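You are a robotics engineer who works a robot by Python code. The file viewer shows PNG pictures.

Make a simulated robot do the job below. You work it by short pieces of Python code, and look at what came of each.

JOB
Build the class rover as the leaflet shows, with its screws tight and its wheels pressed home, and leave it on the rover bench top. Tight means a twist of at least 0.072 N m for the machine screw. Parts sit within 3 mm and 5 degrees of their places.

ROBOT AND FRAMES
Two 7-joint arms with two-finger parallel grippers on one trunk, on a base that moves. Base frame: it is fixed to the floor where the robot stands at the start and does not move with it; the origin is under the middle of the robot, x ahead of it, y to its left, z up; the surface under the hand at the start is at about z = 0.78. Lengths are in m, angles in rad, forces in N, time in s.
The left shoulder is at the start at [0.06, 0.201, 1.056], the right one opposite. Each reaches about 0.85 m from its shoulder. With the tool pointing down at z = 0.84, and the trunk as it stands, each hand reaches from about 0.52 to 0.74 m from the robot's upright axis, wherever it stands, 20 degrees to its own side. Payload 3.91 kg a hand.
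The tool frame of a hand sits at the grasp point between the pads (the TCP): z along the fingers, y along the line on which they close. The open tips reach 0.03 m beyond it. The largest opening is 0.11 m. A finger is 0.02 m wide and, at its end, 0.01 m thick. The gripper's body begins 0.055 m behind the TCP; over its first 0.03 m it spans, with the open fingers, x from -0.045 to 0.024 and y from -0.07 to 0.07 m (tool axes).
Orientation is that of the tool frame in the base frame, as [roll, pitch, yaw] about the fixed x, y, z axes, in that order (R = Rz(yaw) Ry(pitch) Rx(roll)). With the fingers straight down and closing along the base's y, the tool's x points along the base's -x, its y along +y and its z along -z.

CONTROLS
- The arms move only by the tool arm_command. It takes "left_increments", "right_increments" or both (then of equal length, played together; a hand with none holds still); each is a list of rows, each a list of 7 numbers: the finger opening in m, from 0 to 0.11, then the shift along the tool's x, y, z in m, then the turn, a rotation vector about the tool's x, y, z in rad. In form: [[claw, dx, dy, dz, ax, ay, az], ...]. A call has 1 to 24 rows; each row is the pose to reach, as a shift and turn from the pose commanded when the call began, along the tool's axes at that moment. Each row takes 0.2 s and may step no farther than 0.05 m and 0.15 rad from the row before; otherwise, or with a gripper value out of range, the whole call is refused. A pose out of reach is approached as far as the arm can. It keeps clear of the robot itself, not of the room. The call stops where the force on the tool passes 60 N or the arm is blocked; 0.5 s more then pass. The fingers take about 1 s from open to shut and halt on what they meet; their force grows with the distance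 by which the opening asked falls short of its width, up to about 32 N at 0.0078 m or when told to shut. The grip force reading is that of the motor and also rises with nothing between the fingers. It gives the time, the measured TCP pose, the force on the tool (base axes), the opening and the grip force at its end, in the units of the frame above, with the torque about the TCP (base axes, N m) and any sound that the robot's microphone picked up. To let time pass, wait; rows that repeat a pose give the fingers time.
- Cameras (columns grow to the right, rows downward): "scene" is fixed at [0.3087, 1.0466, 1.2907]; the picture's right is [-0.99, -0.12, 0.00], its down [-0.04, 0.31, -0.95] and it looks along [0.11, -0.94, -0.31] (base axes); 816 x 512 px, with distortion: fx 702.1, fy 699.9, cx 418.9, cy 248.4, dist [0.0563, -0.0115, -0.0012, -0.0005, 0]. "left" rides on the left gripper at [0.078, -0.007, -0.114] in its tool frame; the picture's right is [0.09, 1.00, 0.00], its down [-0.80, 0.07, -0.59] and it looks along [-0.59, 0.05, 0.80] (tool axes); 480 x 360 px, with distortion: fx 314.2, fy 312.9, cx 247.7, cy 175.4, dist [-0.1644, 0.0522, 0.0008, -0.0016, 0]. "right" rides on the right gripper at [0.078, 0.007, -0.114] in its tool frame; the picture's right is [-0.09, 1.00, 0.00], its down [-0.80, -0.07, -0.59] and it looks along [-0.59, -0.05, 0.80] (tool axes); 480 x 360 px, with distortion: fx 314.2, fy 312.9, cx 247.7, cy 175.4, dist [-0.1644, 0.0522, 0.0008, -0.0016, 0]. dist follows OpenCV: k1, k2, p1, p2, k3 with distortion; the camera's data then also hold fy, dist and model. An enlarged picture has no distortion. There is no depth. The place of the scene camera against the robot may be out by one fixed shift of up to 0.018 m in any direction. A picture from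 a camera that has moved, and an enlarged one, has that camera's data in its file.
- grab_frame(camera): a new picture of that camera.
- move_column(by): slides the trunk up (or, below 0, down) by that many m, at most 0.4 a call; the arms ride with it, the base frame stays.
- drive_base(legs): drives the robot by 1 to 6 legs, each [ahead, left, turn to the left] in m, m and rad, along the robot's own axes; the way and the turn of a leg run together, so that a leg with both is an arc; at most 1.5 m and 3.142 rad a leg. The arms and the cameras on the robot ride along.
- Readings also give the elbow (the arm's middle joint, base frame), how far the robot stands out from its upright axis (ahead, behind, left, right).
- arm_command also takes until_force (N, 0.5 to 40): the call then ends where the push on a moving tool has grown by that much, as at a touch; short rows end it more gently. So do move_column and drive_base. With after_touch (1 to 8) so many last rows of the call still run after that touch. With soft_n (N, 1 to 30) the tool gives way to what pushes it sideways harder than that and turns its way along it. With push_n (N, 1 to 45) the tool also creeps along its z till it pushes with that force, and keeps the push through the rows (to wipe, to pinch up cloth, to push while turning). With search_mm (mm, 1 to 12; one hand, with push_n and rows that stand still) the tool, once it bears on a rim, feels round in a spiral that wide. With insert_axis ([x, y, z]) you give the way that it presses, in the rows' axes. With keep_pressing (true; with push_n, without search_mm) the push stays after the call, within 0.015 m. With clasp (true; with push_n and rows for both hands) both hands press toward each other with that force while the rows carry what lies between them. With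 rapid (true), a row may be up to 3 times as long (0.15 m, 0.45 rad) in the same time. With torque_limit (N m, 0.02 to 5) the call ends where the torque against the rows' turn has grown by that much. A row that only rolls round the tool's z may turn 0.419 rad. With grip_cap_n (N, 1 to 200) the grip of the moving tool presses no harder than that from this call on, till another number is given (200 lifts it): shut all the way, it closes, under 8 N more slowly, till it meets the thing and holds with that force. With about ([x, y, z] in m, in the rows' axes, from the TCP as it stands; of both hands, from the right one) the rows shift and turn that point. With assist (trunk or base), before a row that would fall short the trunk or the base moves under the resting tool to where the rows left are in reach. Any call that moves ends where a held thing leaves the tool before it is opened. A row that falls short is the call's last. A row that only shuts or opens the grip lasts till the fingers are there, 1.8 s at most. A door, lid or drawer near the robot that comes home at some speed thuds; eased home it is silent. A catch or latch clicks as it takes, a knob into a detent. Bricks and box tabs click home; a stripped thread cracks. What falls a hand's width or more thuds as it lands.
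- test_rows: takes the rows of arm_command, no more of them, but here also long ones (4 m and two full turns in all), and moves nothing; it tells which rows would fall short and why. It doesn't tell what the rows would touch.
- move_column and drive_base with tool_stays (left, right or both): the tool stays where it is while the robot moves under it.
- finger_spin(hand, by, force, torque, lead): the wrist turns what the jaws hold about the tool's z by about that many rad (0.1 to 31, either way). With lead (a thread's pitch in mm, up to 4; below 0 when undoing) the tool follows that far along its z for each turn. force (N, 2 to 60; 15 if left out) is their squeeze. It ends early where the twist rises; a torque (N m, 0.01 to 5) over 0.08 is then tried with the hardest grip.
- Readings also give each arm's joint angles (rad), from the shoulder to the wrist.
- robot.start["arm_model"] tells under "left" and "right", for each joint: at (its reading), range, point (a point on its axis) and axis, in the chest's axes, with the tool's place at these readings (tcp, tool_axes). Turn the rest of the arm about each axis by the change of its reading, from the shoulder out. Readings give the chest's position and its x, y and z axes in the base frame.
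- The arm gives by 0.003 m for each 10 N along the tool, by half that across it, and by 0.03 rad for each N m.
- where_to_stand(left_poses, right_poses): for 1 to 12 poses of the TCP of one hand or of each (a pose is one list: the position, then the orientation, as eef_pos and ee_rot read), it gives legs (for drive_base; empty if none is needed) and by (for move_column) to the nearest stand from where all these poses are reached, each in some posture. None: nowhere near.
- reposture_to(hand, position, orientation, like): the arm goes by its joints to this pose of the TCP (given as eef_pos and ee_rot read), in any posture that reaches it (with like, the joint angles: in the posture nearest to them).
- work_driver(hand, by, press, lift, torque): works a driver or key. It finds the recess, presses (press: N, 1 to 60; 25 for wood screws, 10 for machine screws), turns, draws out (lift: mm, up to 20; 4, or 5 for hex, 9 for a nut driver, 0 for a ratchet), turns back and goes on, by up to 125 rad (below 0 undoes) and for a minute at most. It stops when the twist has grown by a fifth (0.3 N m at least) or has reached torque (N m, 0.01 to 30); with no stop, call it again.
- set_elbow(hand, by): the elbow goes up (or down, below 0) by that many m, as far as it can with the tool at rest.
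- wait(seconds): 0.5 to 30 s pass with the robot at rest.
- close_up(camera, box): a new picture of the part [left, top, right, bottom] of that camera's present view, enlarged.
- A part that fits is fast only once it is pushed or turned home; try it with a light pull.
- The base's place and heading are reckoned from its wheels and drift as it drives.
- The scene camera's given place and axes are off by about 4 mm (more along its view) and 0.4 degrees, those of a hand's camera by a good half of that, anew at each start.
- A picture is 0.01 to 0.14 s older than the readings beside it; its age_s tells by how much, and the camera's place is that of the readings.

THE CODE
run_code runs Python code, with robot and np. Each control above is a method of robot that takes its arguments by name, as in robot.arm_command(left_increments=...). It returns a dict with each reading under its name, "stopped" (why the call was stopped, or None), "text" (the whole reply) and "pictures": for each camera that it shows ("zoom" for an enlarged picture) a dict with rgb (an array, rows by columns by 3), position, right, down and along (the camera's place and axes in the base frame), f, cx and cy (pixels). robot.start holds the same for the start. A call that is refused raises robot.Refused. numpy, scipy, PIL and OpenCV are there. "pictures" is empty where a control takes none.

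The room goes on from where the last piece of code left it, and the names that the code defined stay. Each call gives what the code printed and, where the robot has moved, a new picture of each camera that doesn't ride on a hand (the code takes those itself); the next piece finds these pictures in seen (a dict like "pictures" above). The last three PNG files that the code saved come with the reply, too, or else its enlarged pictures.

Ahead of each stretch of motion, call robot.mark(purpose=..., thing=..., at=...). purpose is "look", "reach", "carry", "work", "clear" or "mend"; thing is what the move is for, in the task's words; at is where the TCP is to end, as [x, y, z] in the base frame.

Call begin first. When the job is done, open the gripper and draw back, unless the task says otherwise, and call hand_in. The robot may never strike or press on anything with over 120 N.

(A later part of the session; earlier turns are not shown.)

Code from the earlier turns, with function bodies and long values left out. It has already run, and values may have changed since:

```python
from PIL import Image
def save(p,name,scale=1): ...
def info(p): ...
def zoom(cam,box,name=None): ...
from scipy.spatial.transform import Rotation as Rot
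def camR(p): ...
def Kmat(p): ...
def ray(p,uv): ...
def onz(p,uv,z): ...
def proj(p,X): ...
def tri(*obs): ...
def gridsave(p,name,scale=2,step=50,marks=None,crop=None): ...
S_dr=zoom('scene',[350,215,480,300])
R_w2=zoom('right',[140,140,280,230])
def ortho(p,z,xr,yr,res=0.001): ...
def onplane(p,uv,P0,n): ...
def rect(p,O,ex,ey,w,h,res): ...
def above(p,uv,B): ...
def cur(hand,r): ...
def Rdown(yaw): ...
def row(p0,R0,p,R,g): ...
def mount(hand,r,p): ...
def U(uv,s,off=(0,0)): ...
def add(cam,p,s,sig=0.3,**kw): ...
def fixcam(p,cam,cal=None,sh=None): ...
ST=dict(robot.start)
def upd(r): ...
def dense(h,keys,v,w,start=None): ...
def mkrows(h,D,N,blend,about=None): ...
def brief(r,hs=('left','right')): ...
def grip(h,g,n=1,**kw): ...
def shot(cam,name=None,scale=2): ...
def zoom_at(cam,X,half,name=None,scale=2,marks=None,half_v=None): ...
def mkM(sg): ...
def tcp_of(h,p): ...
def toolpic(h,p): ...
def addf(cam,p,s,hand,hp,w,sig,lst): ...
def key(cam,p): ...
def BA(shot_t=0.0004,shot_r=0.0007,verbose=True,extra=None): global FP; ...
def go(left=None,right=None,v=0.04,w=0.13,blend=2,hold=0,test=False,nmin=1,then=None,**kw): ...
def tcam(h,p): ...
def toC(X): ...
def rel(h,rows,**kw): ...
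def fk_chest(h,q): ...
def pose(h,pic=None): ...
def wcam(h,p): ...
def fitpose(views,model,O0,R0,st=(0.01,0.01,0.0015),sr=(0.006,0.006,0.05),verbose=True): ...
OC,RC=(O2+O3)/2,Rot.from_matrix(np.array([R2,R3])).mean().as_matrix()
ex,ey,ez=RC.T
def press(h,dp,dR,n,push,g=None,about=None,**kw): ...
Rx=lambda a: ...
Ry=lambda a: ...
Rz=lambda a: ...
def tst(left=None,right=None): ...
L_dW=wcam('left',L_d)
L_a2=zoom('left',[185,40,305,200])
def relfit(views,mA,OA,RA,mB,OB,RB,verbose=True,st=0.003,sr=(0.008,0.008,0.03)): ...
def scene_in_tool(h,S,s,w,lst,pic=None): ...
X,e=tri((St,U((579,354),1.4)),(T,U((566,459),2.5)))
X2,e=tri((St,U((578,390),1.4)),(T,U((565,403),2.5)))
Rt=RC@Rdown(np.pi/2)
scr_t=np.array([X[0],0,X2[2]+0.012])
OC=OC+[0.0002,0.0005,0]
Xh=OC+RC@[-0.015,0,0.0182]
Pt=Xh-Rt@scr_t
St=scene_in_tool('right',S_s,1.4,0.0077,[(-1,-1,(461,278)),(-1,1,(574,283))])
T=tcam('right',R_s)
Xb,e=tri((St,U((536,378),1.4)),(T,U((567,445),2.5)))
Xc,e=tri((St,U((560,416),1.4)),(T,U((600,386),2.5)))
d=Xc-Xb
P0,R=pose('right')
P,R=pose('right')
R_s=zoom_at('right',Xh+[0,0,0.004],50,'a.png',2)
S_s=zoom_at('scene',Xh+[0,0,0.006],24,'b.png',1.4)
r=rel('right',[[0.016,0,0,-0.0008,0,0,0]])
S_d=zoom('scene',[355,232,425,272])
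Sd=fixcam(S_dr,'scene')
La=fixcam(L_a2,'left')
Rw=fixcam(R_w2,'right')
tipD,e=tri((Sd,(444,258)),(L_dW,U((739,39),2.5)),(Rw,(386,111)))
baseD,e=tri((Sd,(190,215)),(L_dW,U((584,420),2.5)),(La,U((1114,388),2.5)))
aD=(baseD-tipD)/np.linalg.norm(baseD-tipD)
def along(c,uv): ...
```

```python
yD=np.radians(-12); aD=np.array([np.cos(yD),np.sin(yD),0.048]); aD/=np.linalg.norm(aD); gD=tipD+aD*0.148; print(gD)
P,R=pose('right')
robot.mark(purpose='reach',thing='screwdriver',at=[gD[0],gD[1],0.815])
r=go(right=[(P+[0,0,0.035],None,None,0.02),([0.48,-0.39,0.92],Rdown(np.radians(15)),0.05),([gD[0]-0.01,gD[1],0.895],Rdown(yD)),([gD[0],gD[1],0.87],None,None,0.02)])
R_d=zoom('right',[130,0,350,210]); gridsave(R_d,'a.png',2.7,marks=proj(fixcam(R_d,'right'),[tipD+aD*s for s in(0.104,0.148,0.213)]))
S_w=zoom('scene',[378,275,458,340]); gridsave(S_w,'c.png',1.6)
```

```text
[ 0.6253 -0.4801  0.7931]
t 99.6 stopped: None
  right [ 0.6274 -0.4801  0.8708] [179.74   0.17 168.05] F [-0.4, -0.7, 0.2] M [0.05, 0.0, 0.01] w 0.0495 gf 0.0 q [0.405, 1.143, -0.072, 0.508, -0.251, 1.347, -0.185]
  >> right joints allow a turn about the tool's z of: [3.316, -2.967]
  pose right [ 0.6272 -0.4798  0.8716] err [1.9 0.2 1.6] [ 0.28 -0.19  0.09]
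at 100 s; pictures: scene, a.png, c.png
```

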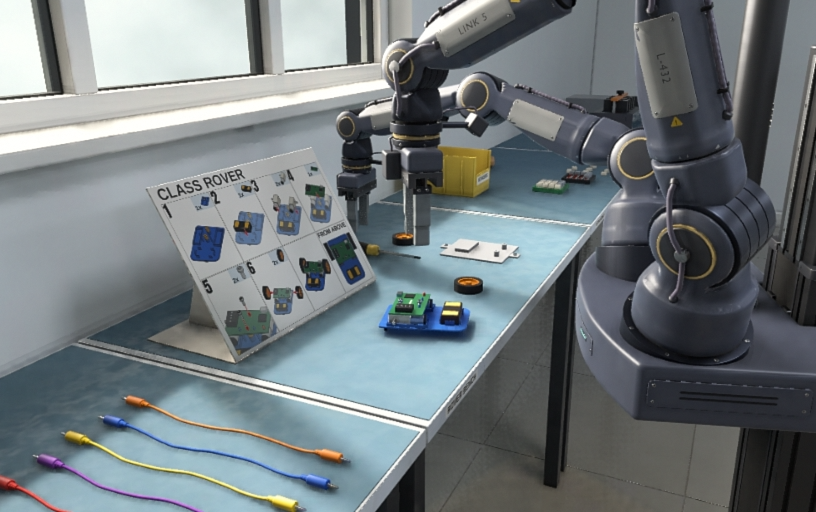

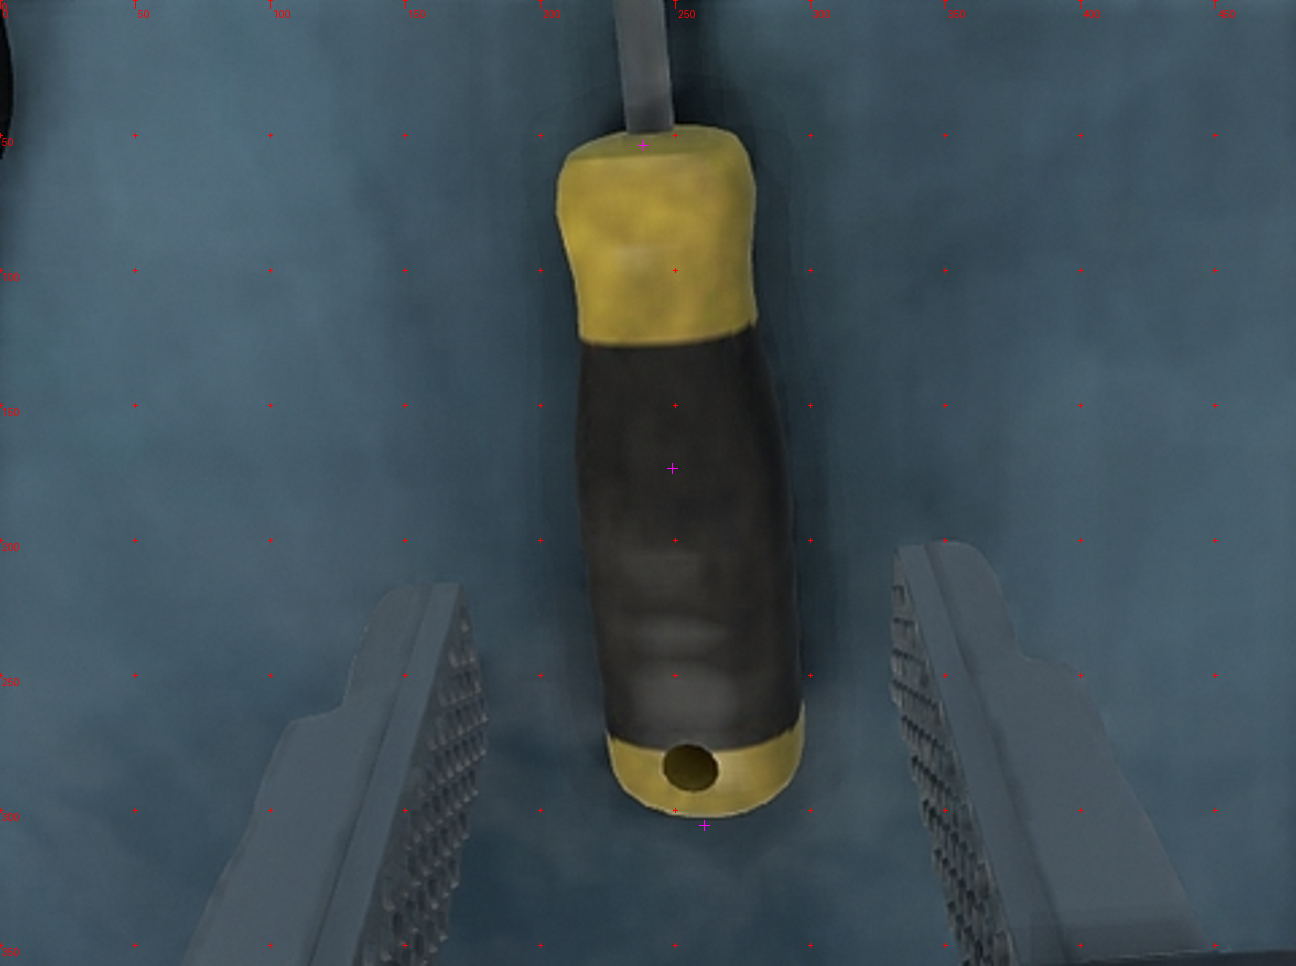

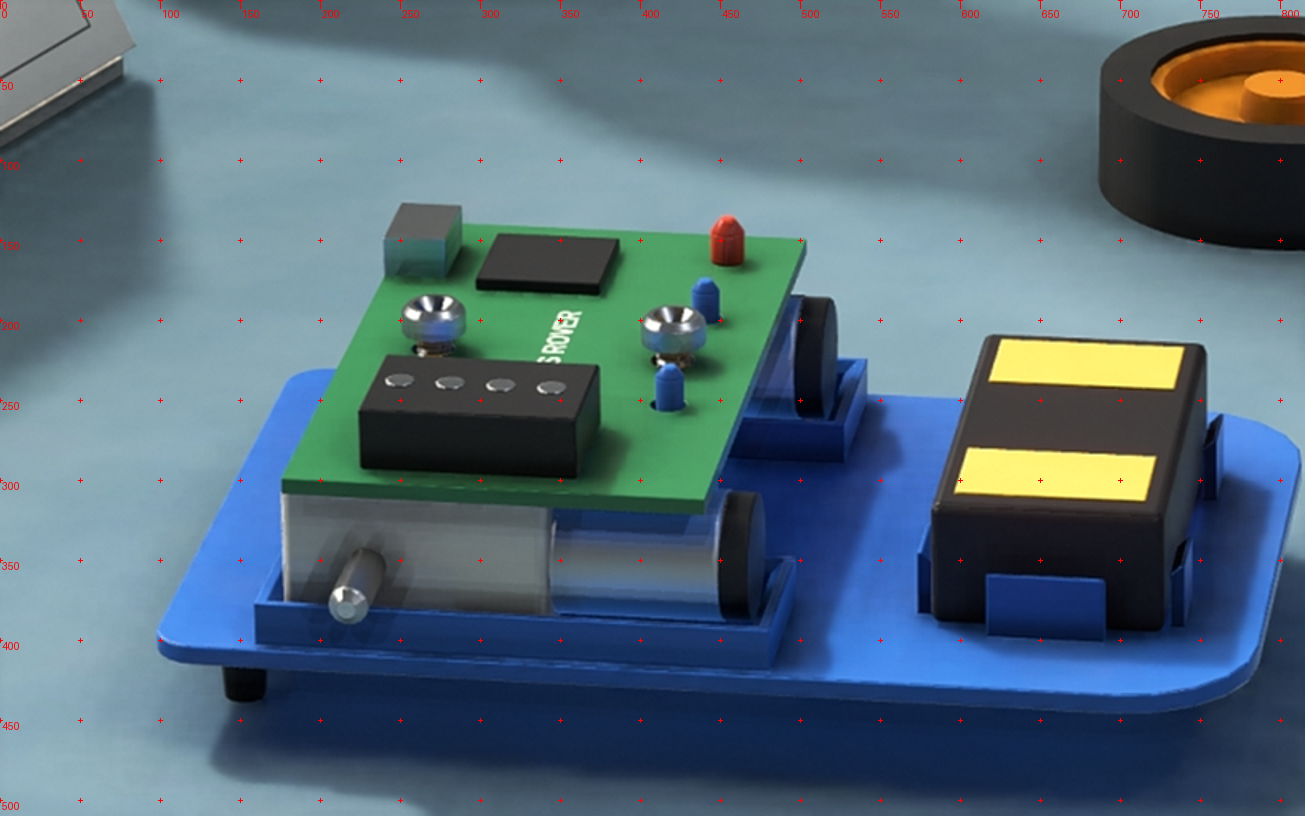

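```python
W=wcam('right',R_d)
n=np.cross(aD,np.cross([0,0,1],aD)); n/=np.linalg.norm(n); lat=np.cross(n,aD)
for a,b in[((613,2),(665,2)),((626,130),(673,126)),((556,200),(755,185)),((577,300),(752,280)),((581,345),(758,322)),((577,440),(783,425)),((582,540),(794,525)),((595,650),(801,635)),((607,735),(804,712))]:
    A=onplane(W,U(a,2.7),tipD,n)-tipD; B_=onplane(W,U(b,2.7),tipD,n)-tipD
    print('along %.1f lat %.1f width %.1f'%((A+B_)@aD*500,(A+B_)@lat*500,abs((A-B_)@lat)*1000))
print('butt',(onplane(W,U((705,818),2.7),tipD+n*0.006,n)-tipD)@aD)
print(tri((Sd,(190,215)),(W,U((650,124),2.7))))
for u in[(200,217),(300,234),(400,250)]: print(onplane(Sd,u,tipD,lat))
```

```text
along 87.5 lat 0.8 width 6.5
along 101.8 lat 0.7 width 6.2
along 109.6 lat 0.7 width 26.9
along 122.1 lat 0.8 width 24.6
along 128.1 lat 0.9 width 25.4
along 142.4 lat 1.2 width 30.6
along 158.0 lat 1.1 width 32.8
along 176.9 lat 1.1 width 33.5
along 192.0 lat 1.2 width 33.4
butt 0.20705899870436936
(array([ 0.5803, -0.4694,  0.7914]), [0.5, 0.5])
[ 0.577  -0.4698  0.7907]
[ 0.5371 -0.4613  0.7883]
[ 0.4978 -0.453   0.7863]
at 100 s; pictures: none, as the robot has not moved
```

```python
yD=np.radians(-11.7); RD=Rz(yD)@Ry(np.radians(-3.0))@Rdown(0); aD=-RD[:,0]; print(aD)
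gD=tipD+lat*0.0006+aD*0.149; gD[2]=0.7938; PD=gD-RD[:,2]*0.020; print(PD)
robot.mark(purpose='reach',thing='screwdriver',at=PD.tolist())
r=go(right=[(PD-RD[:,2]*0.03,RD,0.048),(PD,None,None,0.012)],v=0.02,then={'right':0.0})
R_d2=zoom('right',[130,0,350,215]); gridsave(R_d2,'a.png',2.7); PDg,RDg=pose('right')
```

```text
[ 0.9779 -0.2025  0.0523]
[ 0.6255 -0.4787  0.8138]
t 102.0 stopped: None
  right [ 0.6229 -0.4785  0.8134] [179.91   3.32 168.16] F [-0.4, 0.7, -0.4] M [0.0, -0.05, 0.02] w 0.0326 gf 32.1 q [0.433, 1.155, -0.073, 0.665, -0.253, 1.115, -0.173]
  >> right joints allow a turn about the tool's z of: [3.316, -2.967]
  pose right [ 0.6236 -0.4789  0.8137] err [-1.9 -0.2 -0. ] [ 0.01 -0.38 -0.09]
at 102 s; pictures: scene, a.png
```

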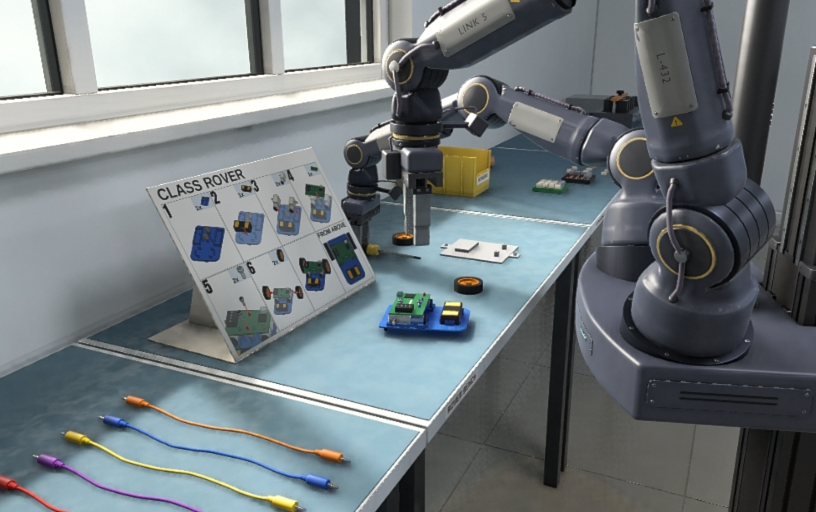

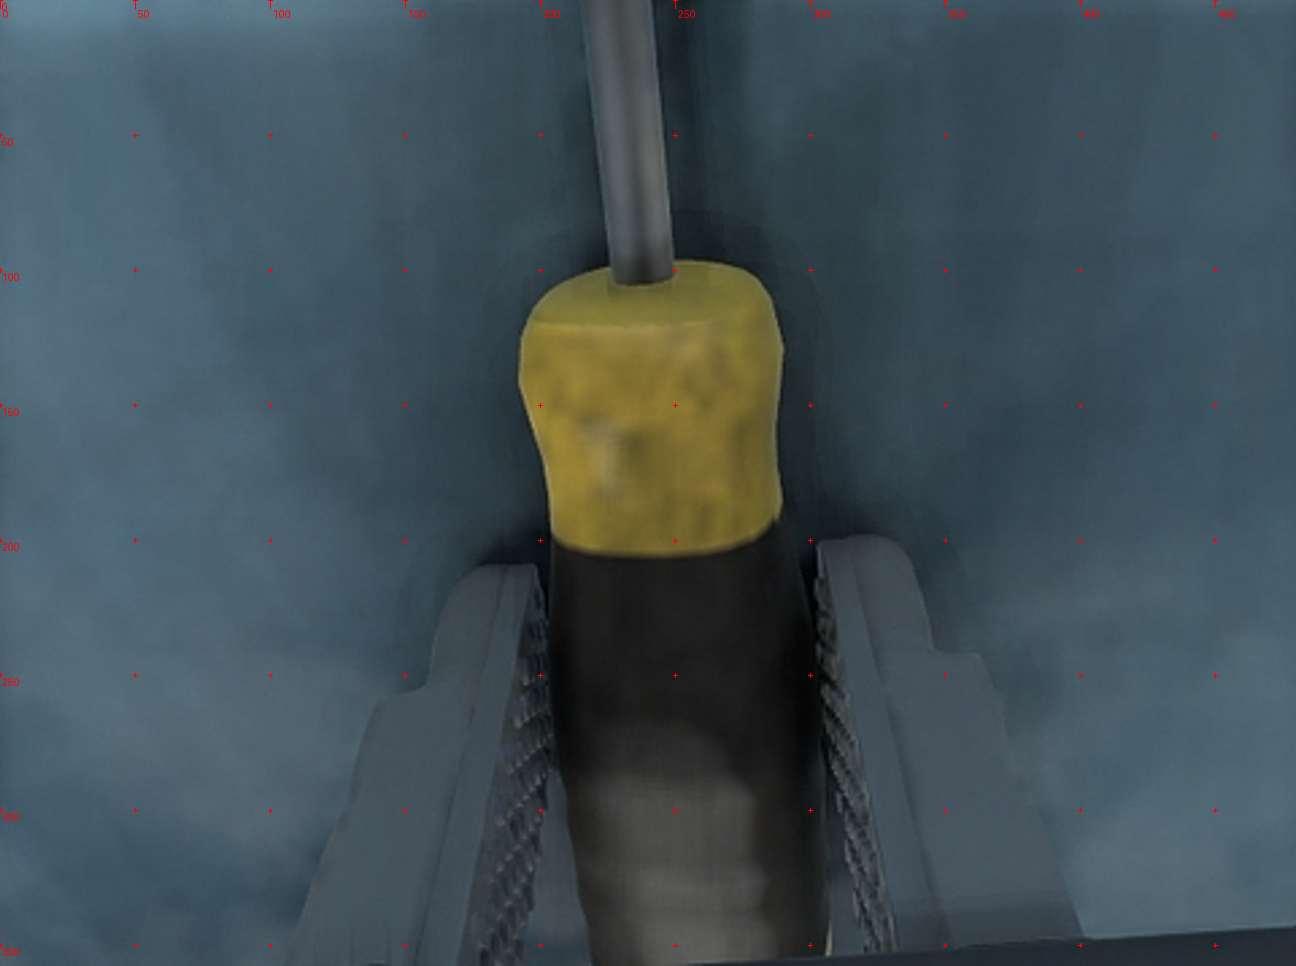

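```python
al=np.radians(50); RV=Rz(al)@Ry(-np.pi/2)@Rdown(0); DV=np.array([0.45,-0.22,0.975]); PV=DV-RV[:,2]*0.020
RLv=Rdown(al); PLv=DV+[0,0,0.046]
P,R=pose('right'); Pl,Rl=pose('left')
mid=Rot.from_matrix(np.array([R,RV])).mean().as_matrix()
print(tst(right=[(P+[0,0,0.07],R,0.0),([0.52,-0.41,0.96],mid,0),(PV,RV,0),(PV,RV,0),(PV,RV,0)],left=[(Pl,Rl,0.05),(Pl,Rl,0.05),(PLv+[0,0,0.07],RLv,0.05),(PLv,RLv,0.05),(PLv,RLv,0.033)]))
Xs=OC+RC@[0.019,0,0.025]
print(tst(left=[(Xs+[0,0,0.20],RLv,0.03),(Xs+[0,0,0.193],Rdown(-1.2),0.03),(Xs+[0,0,0.193],Rdown(-2.4),0.03)]))
```

```text
every row is in reach
every row is in reach
at 102 s; pictures: scene
```

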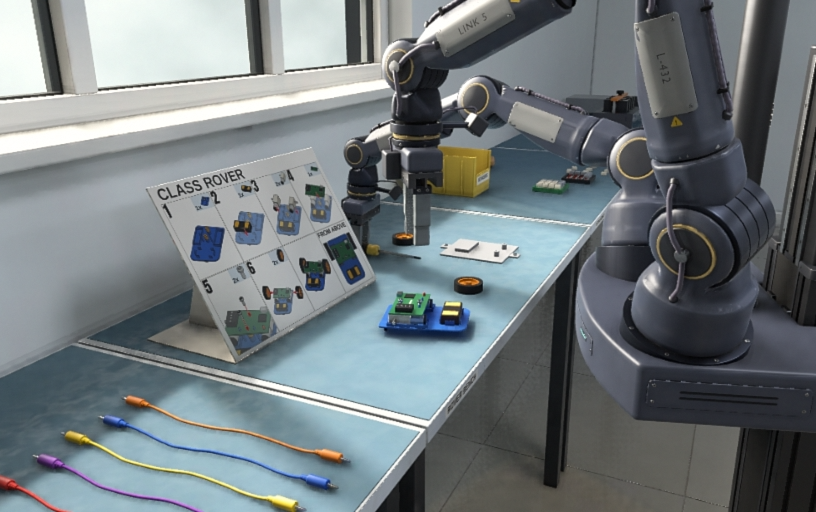

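```python
robot.mark(purpose='carry',thing='screwdriver, to pass it to the left hand',at=PV.tolist())
r=go(right=[(P+[-0.01,0,0.07],None,None,0.025),([0.52,-0.41,0.955],mid),(PV,RV)],left=[([0.435,-0.06,1.095],Rdown(np.radians(35)),0.052),(PLv+[0,0,0.072],RLv)])
S_d=zoom_at('scene',DV+[0,0,-0.02],110,'a.png',1.6,half_v=85)
L_d2=zoom('left',[170,0,330,150]); gridsave(L_d2,'b.png',2.7); print(ST['right_elbow'],ST['left_elbow'])
```

```text
t 106.9 stopped: None
  left [ 0.4511 -0.2215  1.0911] [-179.91    0.11 -129.83] F [0.2, -0.5, 0.1] M [-0.02, 0.0, -0.03] w 0.0519 gf 0.1 q [-0.963, 1.159, -0.272, 0.597, 0.01, 1.655, 1.695]
  right [ 0.4381 -0.2356  0.973 ] [ 169.25   89.38 -140.43] F [-0.1, 0.3, -1.1] M [0.02, 0.03, 0.0] w 0.0326 gf 32.5 q [1.648, 1.299, 1.344, 2.114, 0.183, 0.414, -1.99]
  >> left joints allow a turn about the tool's z of: [4.887, -1.396] | right joints allow a turn about the tool's z of: [5.934, -2.094]
  pose left [ 0.4512 -0.22    1.0922] err [ 1.2  0.  -0.8] [ 0.02 -0.1   0.16]
  pose right [ 0.4381 -0.2355  0.9727] err [ 0.9 -0.2 -2.3] [-0.39  0.47  0.29]
[0.0345, -0.538, 1.0326] [0.2359, 0.0098, 1.2701]
at 107 s; pictures: scene, a.png, b.png
```

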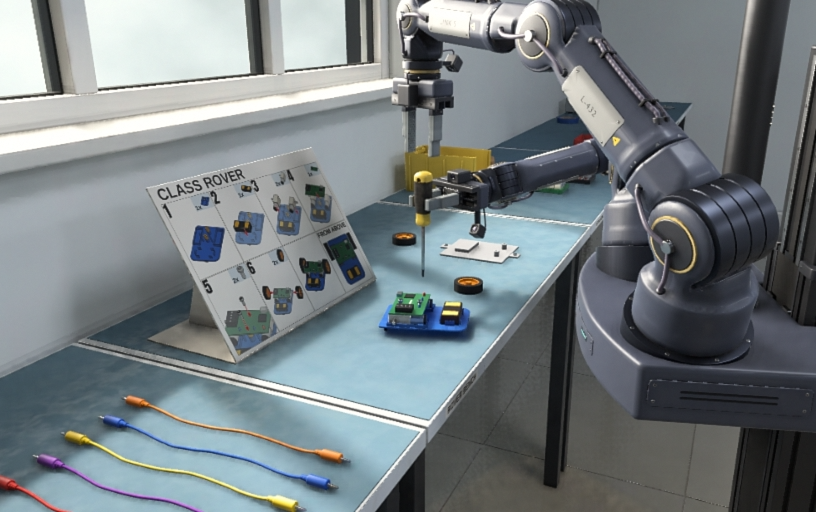

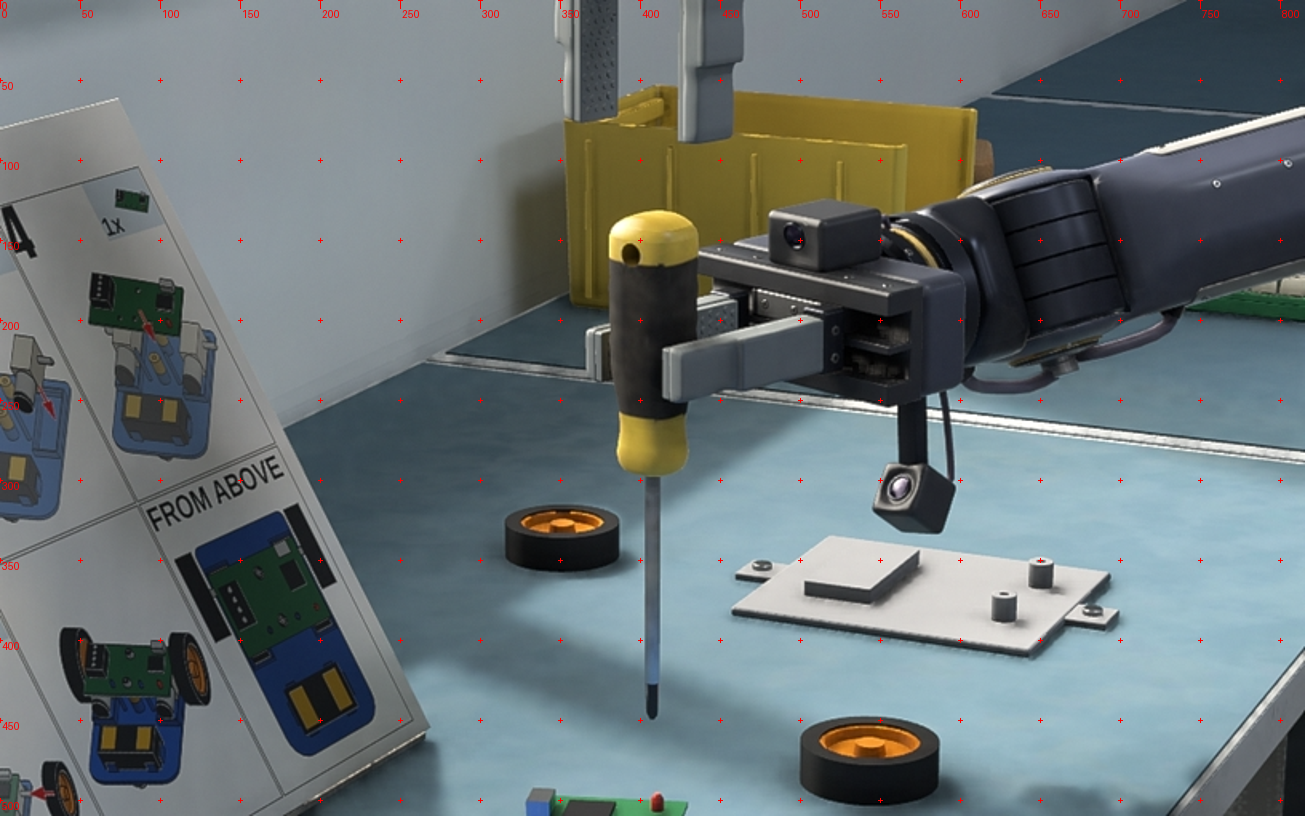

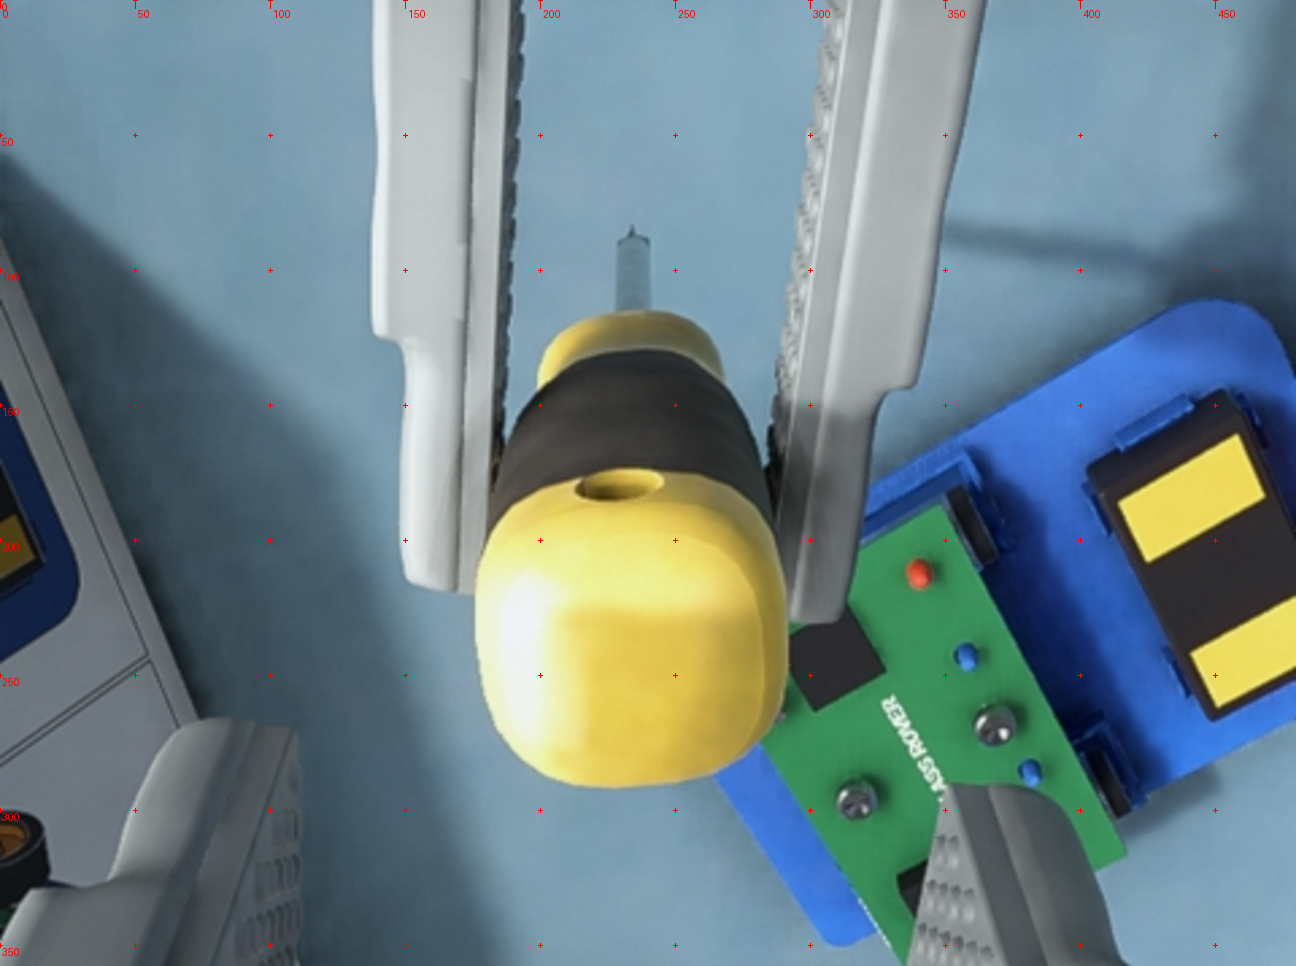

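```python
S_d=zoom('scene',[390,135,460,285]); gridsave(S_d,'a.png',2.4,crop=(240,0,580,510))
L_t=zoom('left',[215,15,275,60]); gridsave(L_t,'b.png',2)
R_d3=zoom('right',[130,0,350,215]); gridsave(R_d3,'c.png',2.7)
```

```text
at 107 s; pictures: a.png, b.png, c.png
```

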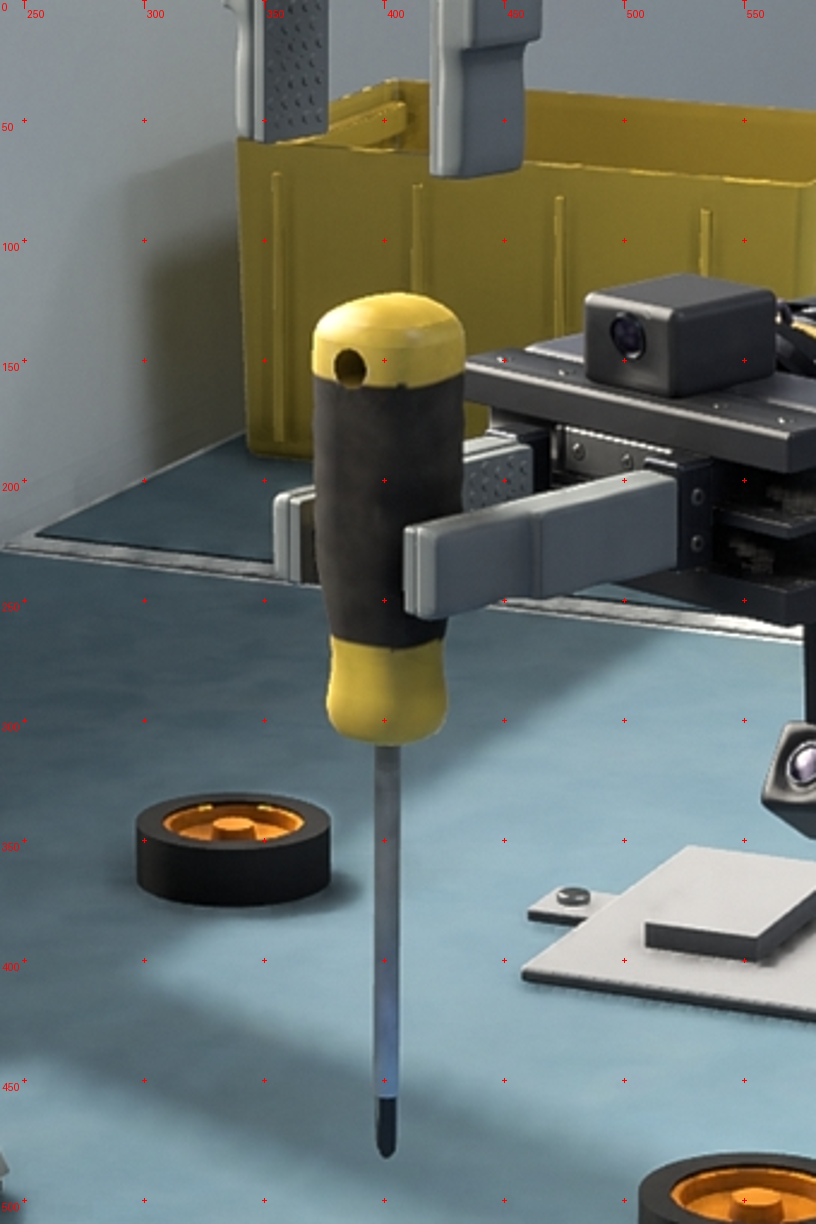

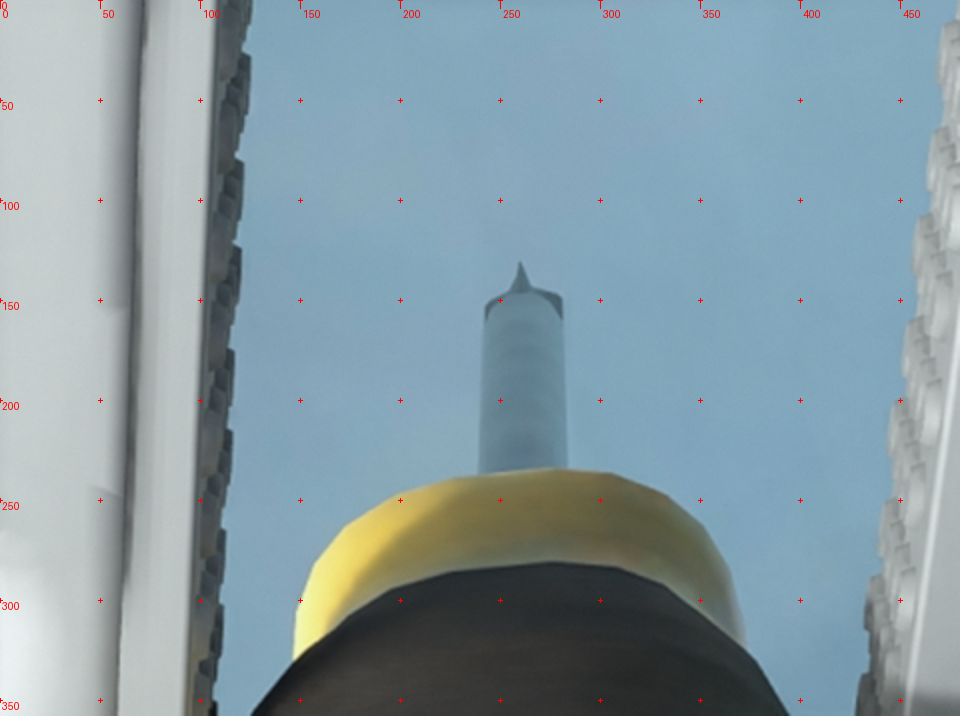

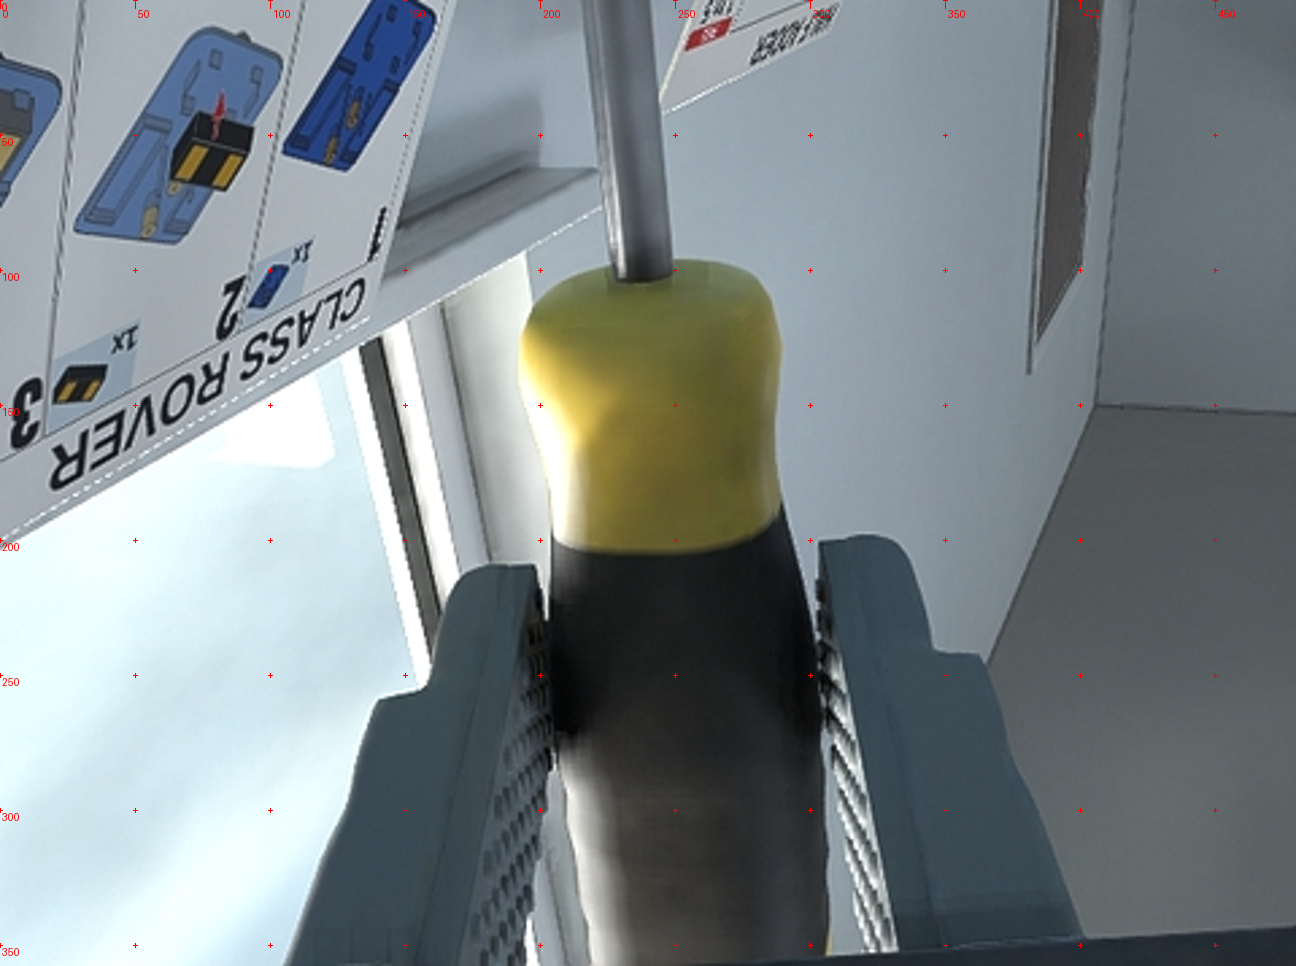

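```python
S_dd=dict(S_d); off=(240,0)
def Uo(uv): return U(uv,2.4,off)
St=scene_in_tool('left',S_d,1,0.052,[(-1,-1,Uo((266,142))),(1,-1,Uo((328,134))),(-1,1,Uo((430,175)))])
T1=tcam('left',L_t); T2=tcam('left',L_d2)
A,e=tri((St,Uo((386.5,1095))),(T1,U((524,327),2))); print('near tip',A*1000,e)
B_,e=tri((St,Uo((389,373))),(T2,U((632.5,612),2.7))); print('rear',B_*1000,e)
def plane(c,u1,u2):
    o,v1=ray(c,u1); n=np.cross(v1,ray(c,u2)[1]); n/=np.linalg.norm(n); return n,n@o
n1,d1=plane(St,Uo((386.5,1095)),Uo((389,373))); n2=np.cross(ray(T1,U((524,327),2))[1],ray(T2,U((632.5,612),2.7))[1]); n2/=np.linalg.norm(n2); d2=n2@T1['position']
for z in(0.075,0.12,0.266): print(z,np.linalg.solve(np.array([n1,n2,[0,0,1]]),[d1,d2,z])*1000)
print('tip',above(St,Uo((386,1158)),A)*1000,'butt',above(St,Uo((390,300)),B_)*1000)
Pl,Rl=pose('left'); Pr,Rr=pose('right')
for x in(-0.045,0,0.147): print('by the arms',Rl.T@(Pr+Rr@[x,0,0.020]-Pl)*1000)
```

```text
finger shifts [[0.92, 1.11, 1.12], [1.24, 1.31, 0.62], [1.2, 1.41, 0.98]]
near tip [  2.7084   1.4652 252.4543] [0.0, 0.0]
rear [ 2.6787  1.1366 79.8765] [0.1, 0.1]
0.075 [ 2.3887  1.2506 75.    ]
0.12 [  2.4925   1.2953 120.    ]
0.266 [  2.8294   1.4405 266.    ]
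tip [  2.7152   1.4716 268.204 ] butt [ 2.685   1.1426 63.1432]
by the arms [ 0.0245  0.2019 74.6896]
by the arms [  0.5582   0.339  119.6863]
by the arms [  2.3017   0.787  266.6752]
at 107 s; pictures: none, as the robot has not moved
```

```python
tg=Pl+Rl@[0.0021,0.0011,0.0735]
robot.mark(purpose='reach',thing='screwdriver',at=tg.tolist())
r=go(left=[(tg-Rl[:,2]*0.05,Rl,0.046),(tg,None,None,0.014)],v=0.018)
S_d=zoom('scene',[390,135,460,285]); gridsave(S_d,'a.png',2.4,crop=(240,0,580,510))
L_t=zoom('left',[185,20,305,210]); gridsave(L_t,'b.png',2.7)
```

```text
t 108.7 stopped: None
  left [ 0.4499 -0.221   1.0181] [ 179.91    0.11 -129.77] F [-0.7, 0.4, 1.0] M [-0.01, 0.03, 0.0] w 0.0457 gf 0.0 q [-0.967, 1.168, -0.269, 0.819, 0.012, 1.429, 1.698]
  >> left joints allow a turn about the tool's z of: [5.061, -1.396]
  pose left [ 0.4489 -0.2219  1.0185] err [-0.2 -1.  -0.2] [ 0.13  0.1  -0.02]
at 109 s; pictures: scene, a.png, b.png
```

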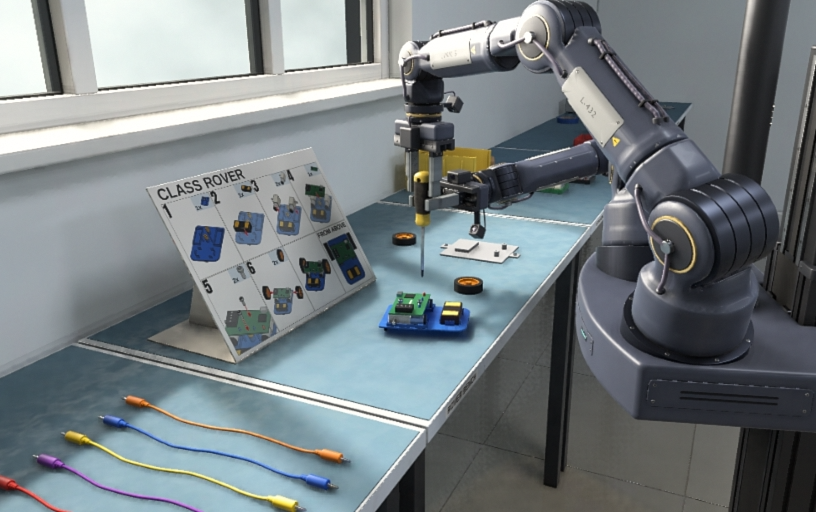

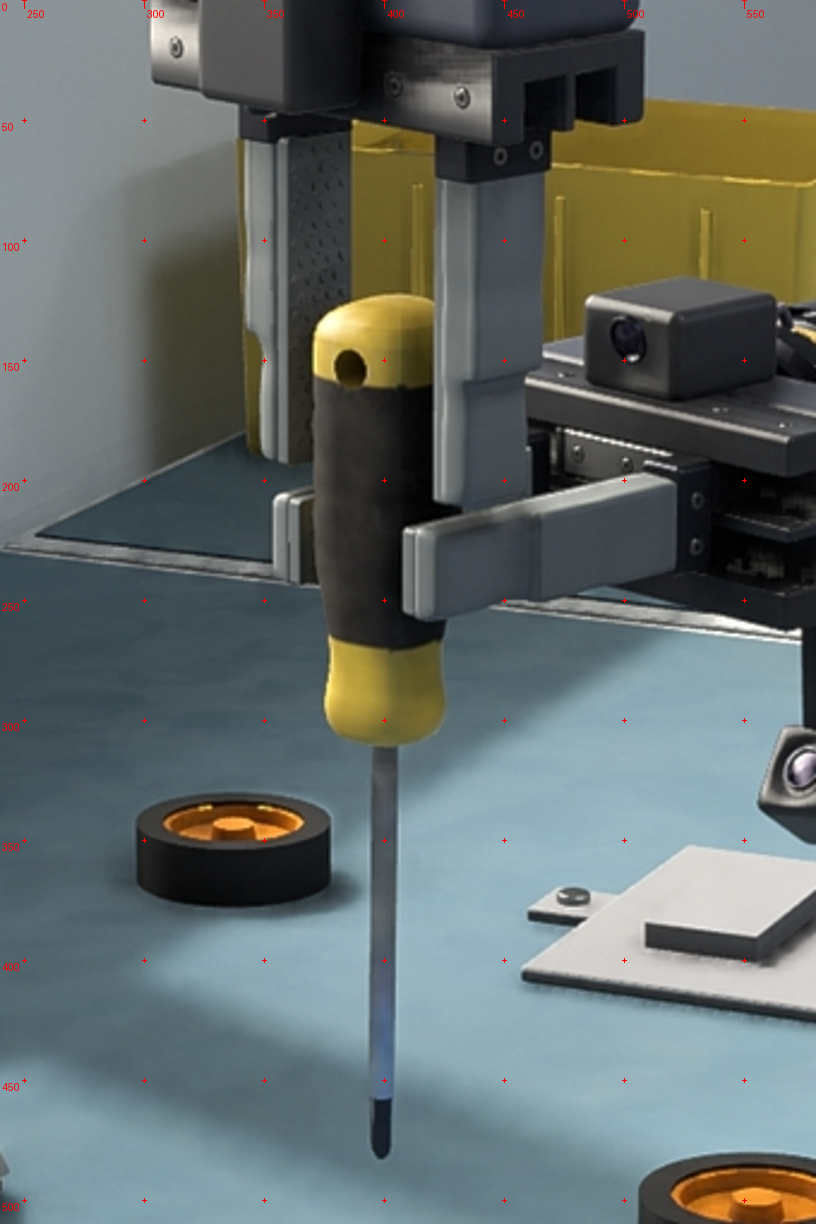

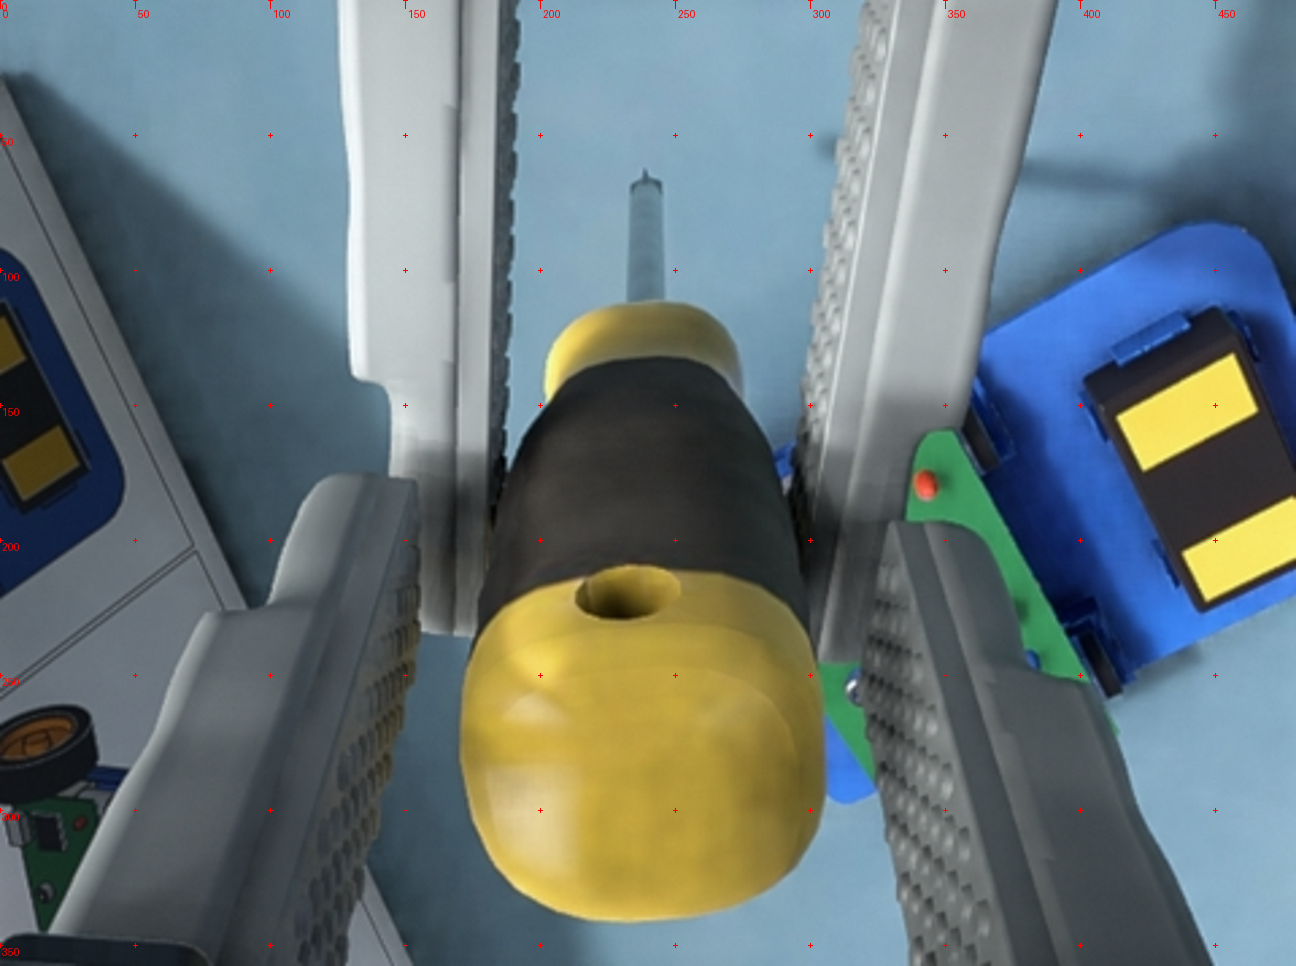

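```python
St=scene_in_tool('left',S_d,1,0.046,[(-1,-1,Uo((288,464))),(-1,1,Uo((434,500)))]); T=tcam('left',L_t)
A,e=tri((St,Uo((381,1096))),(T,U((646.5,193),2.7))); print('near tip',A*1000,e)
B_,e=tri((St,Uo((388.5,373))),(T,U((643,730),2.7))); print('rear',B_*1000,e)
n1,d1=plane(St,Uo((381,1096)),Uo((388.5,373))); n2,d2=plane(T,U((646.5,193),2.7),U((643,730),2.7))
for z in(0.005,0.03,0.194): print(z,np.linalg.solve(np.array([n1,n2,[0,0,1]]),[d1,d2,z])*1000)
```

```text
finger shifts [[0.74, 0.98, 0.96], [0.52, 0.82, 0.94]]
near tip [ -0.6373  -1.5788 179.5059] [0.3, 0.3]
rear [-1.4658  0.0867  5.9885] [0.2, 0.2]
0.005 [-0.9296 -0.1339  5.    ]
0.03 [-0.9706 -0.3061 30.    ]
0.194 [ -1.24    -1.4355 194.    ]
at 109 s; pictures: none, as the robot has not moved
```

```python
r=rel('left',[[0.046,-0.001,-0.0002,0,0,0,0],[0.0,-0.001,-0.0002,0,0,0,0]]); brief(r,('right',))
assert 0.030<r['left_grip_width']<0.035 and r['left_finger_force']>28
robot.mark(purpose='clear',thing='screwdriver',at=(PV-RV[:,2]*0.08).tolist())
r=grip('right',0.05); brief(r,('left',))
S_d=zoom('scene',[390,135,460,285]); gridsave(S_d,'a.png',2.4,crop=(240,0,580,510))
L_t=zoom('left',[215,30,275,75]); gridsave(L_t,'b.png',2)
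L_t2=zoom('left',[185,20,305,210]); gridsave(L_t2,'c.png',2.7)
```

```text
t 109.8 stopped: None
  left [ 0.4504 -0.2213  1.0189] [ 179.85    0.   -129.95] F [-0.7, 0.4, -0.1] M [-0.01, 0.01, -0.02] w 0.0323 gf 32.1 q [-0.963, 1.169, -0.269, 0.813, 0.01, 1.435, 1.696]
  >> left joints allow a turn about the tool's z of: [5.061, -1.396]
t 109.8 stopped: None
  right [ 0.4383 -0.2354  0.9727] [-166.73   89.73 -116.37] F [1.3, -1.2, -0.8] M [0.02, 0.03, 0.03] w 0.0326 gf 32.2 q [1.648, 1.307, 1.346, 2.112, 0.182, 0.414, -1.995]
  >> left joints allow a turn about the tool's z of: [5.061, -1.396]
t 110.5 stopped: None
  right [ 0.4381 -0.2355  0.9729] [-179.74   89.61 -129.55] F [-0.2, 0.2, -0.3] M [-0.02, 0.05, -0.01] w 0.0495 gf 0.1 q [1.649, 1.306, 1.346, 2.112, 0.182, 0.415, -1.993]
  >> right joints allow a turn about the tool's z of: [5.934, -2.094]
t 110.5 stopped: None
  left [ 0.4504 -0.2215  1.0186] [ 179.91    0.11 -129.89] F [-0.1, 0.3, 0.2] M [0.01, -0.02, 0.02] w 0.0323 gf 32.6 q [-0.963, 1.171, -0.269, 0.813, 0.01, 1.435, 1.696]
  >> right joints allow a turn about the tool's z of: [5.934, -2.094]
at 111 s; pictures: scene, a.png, b.png, c.png
```

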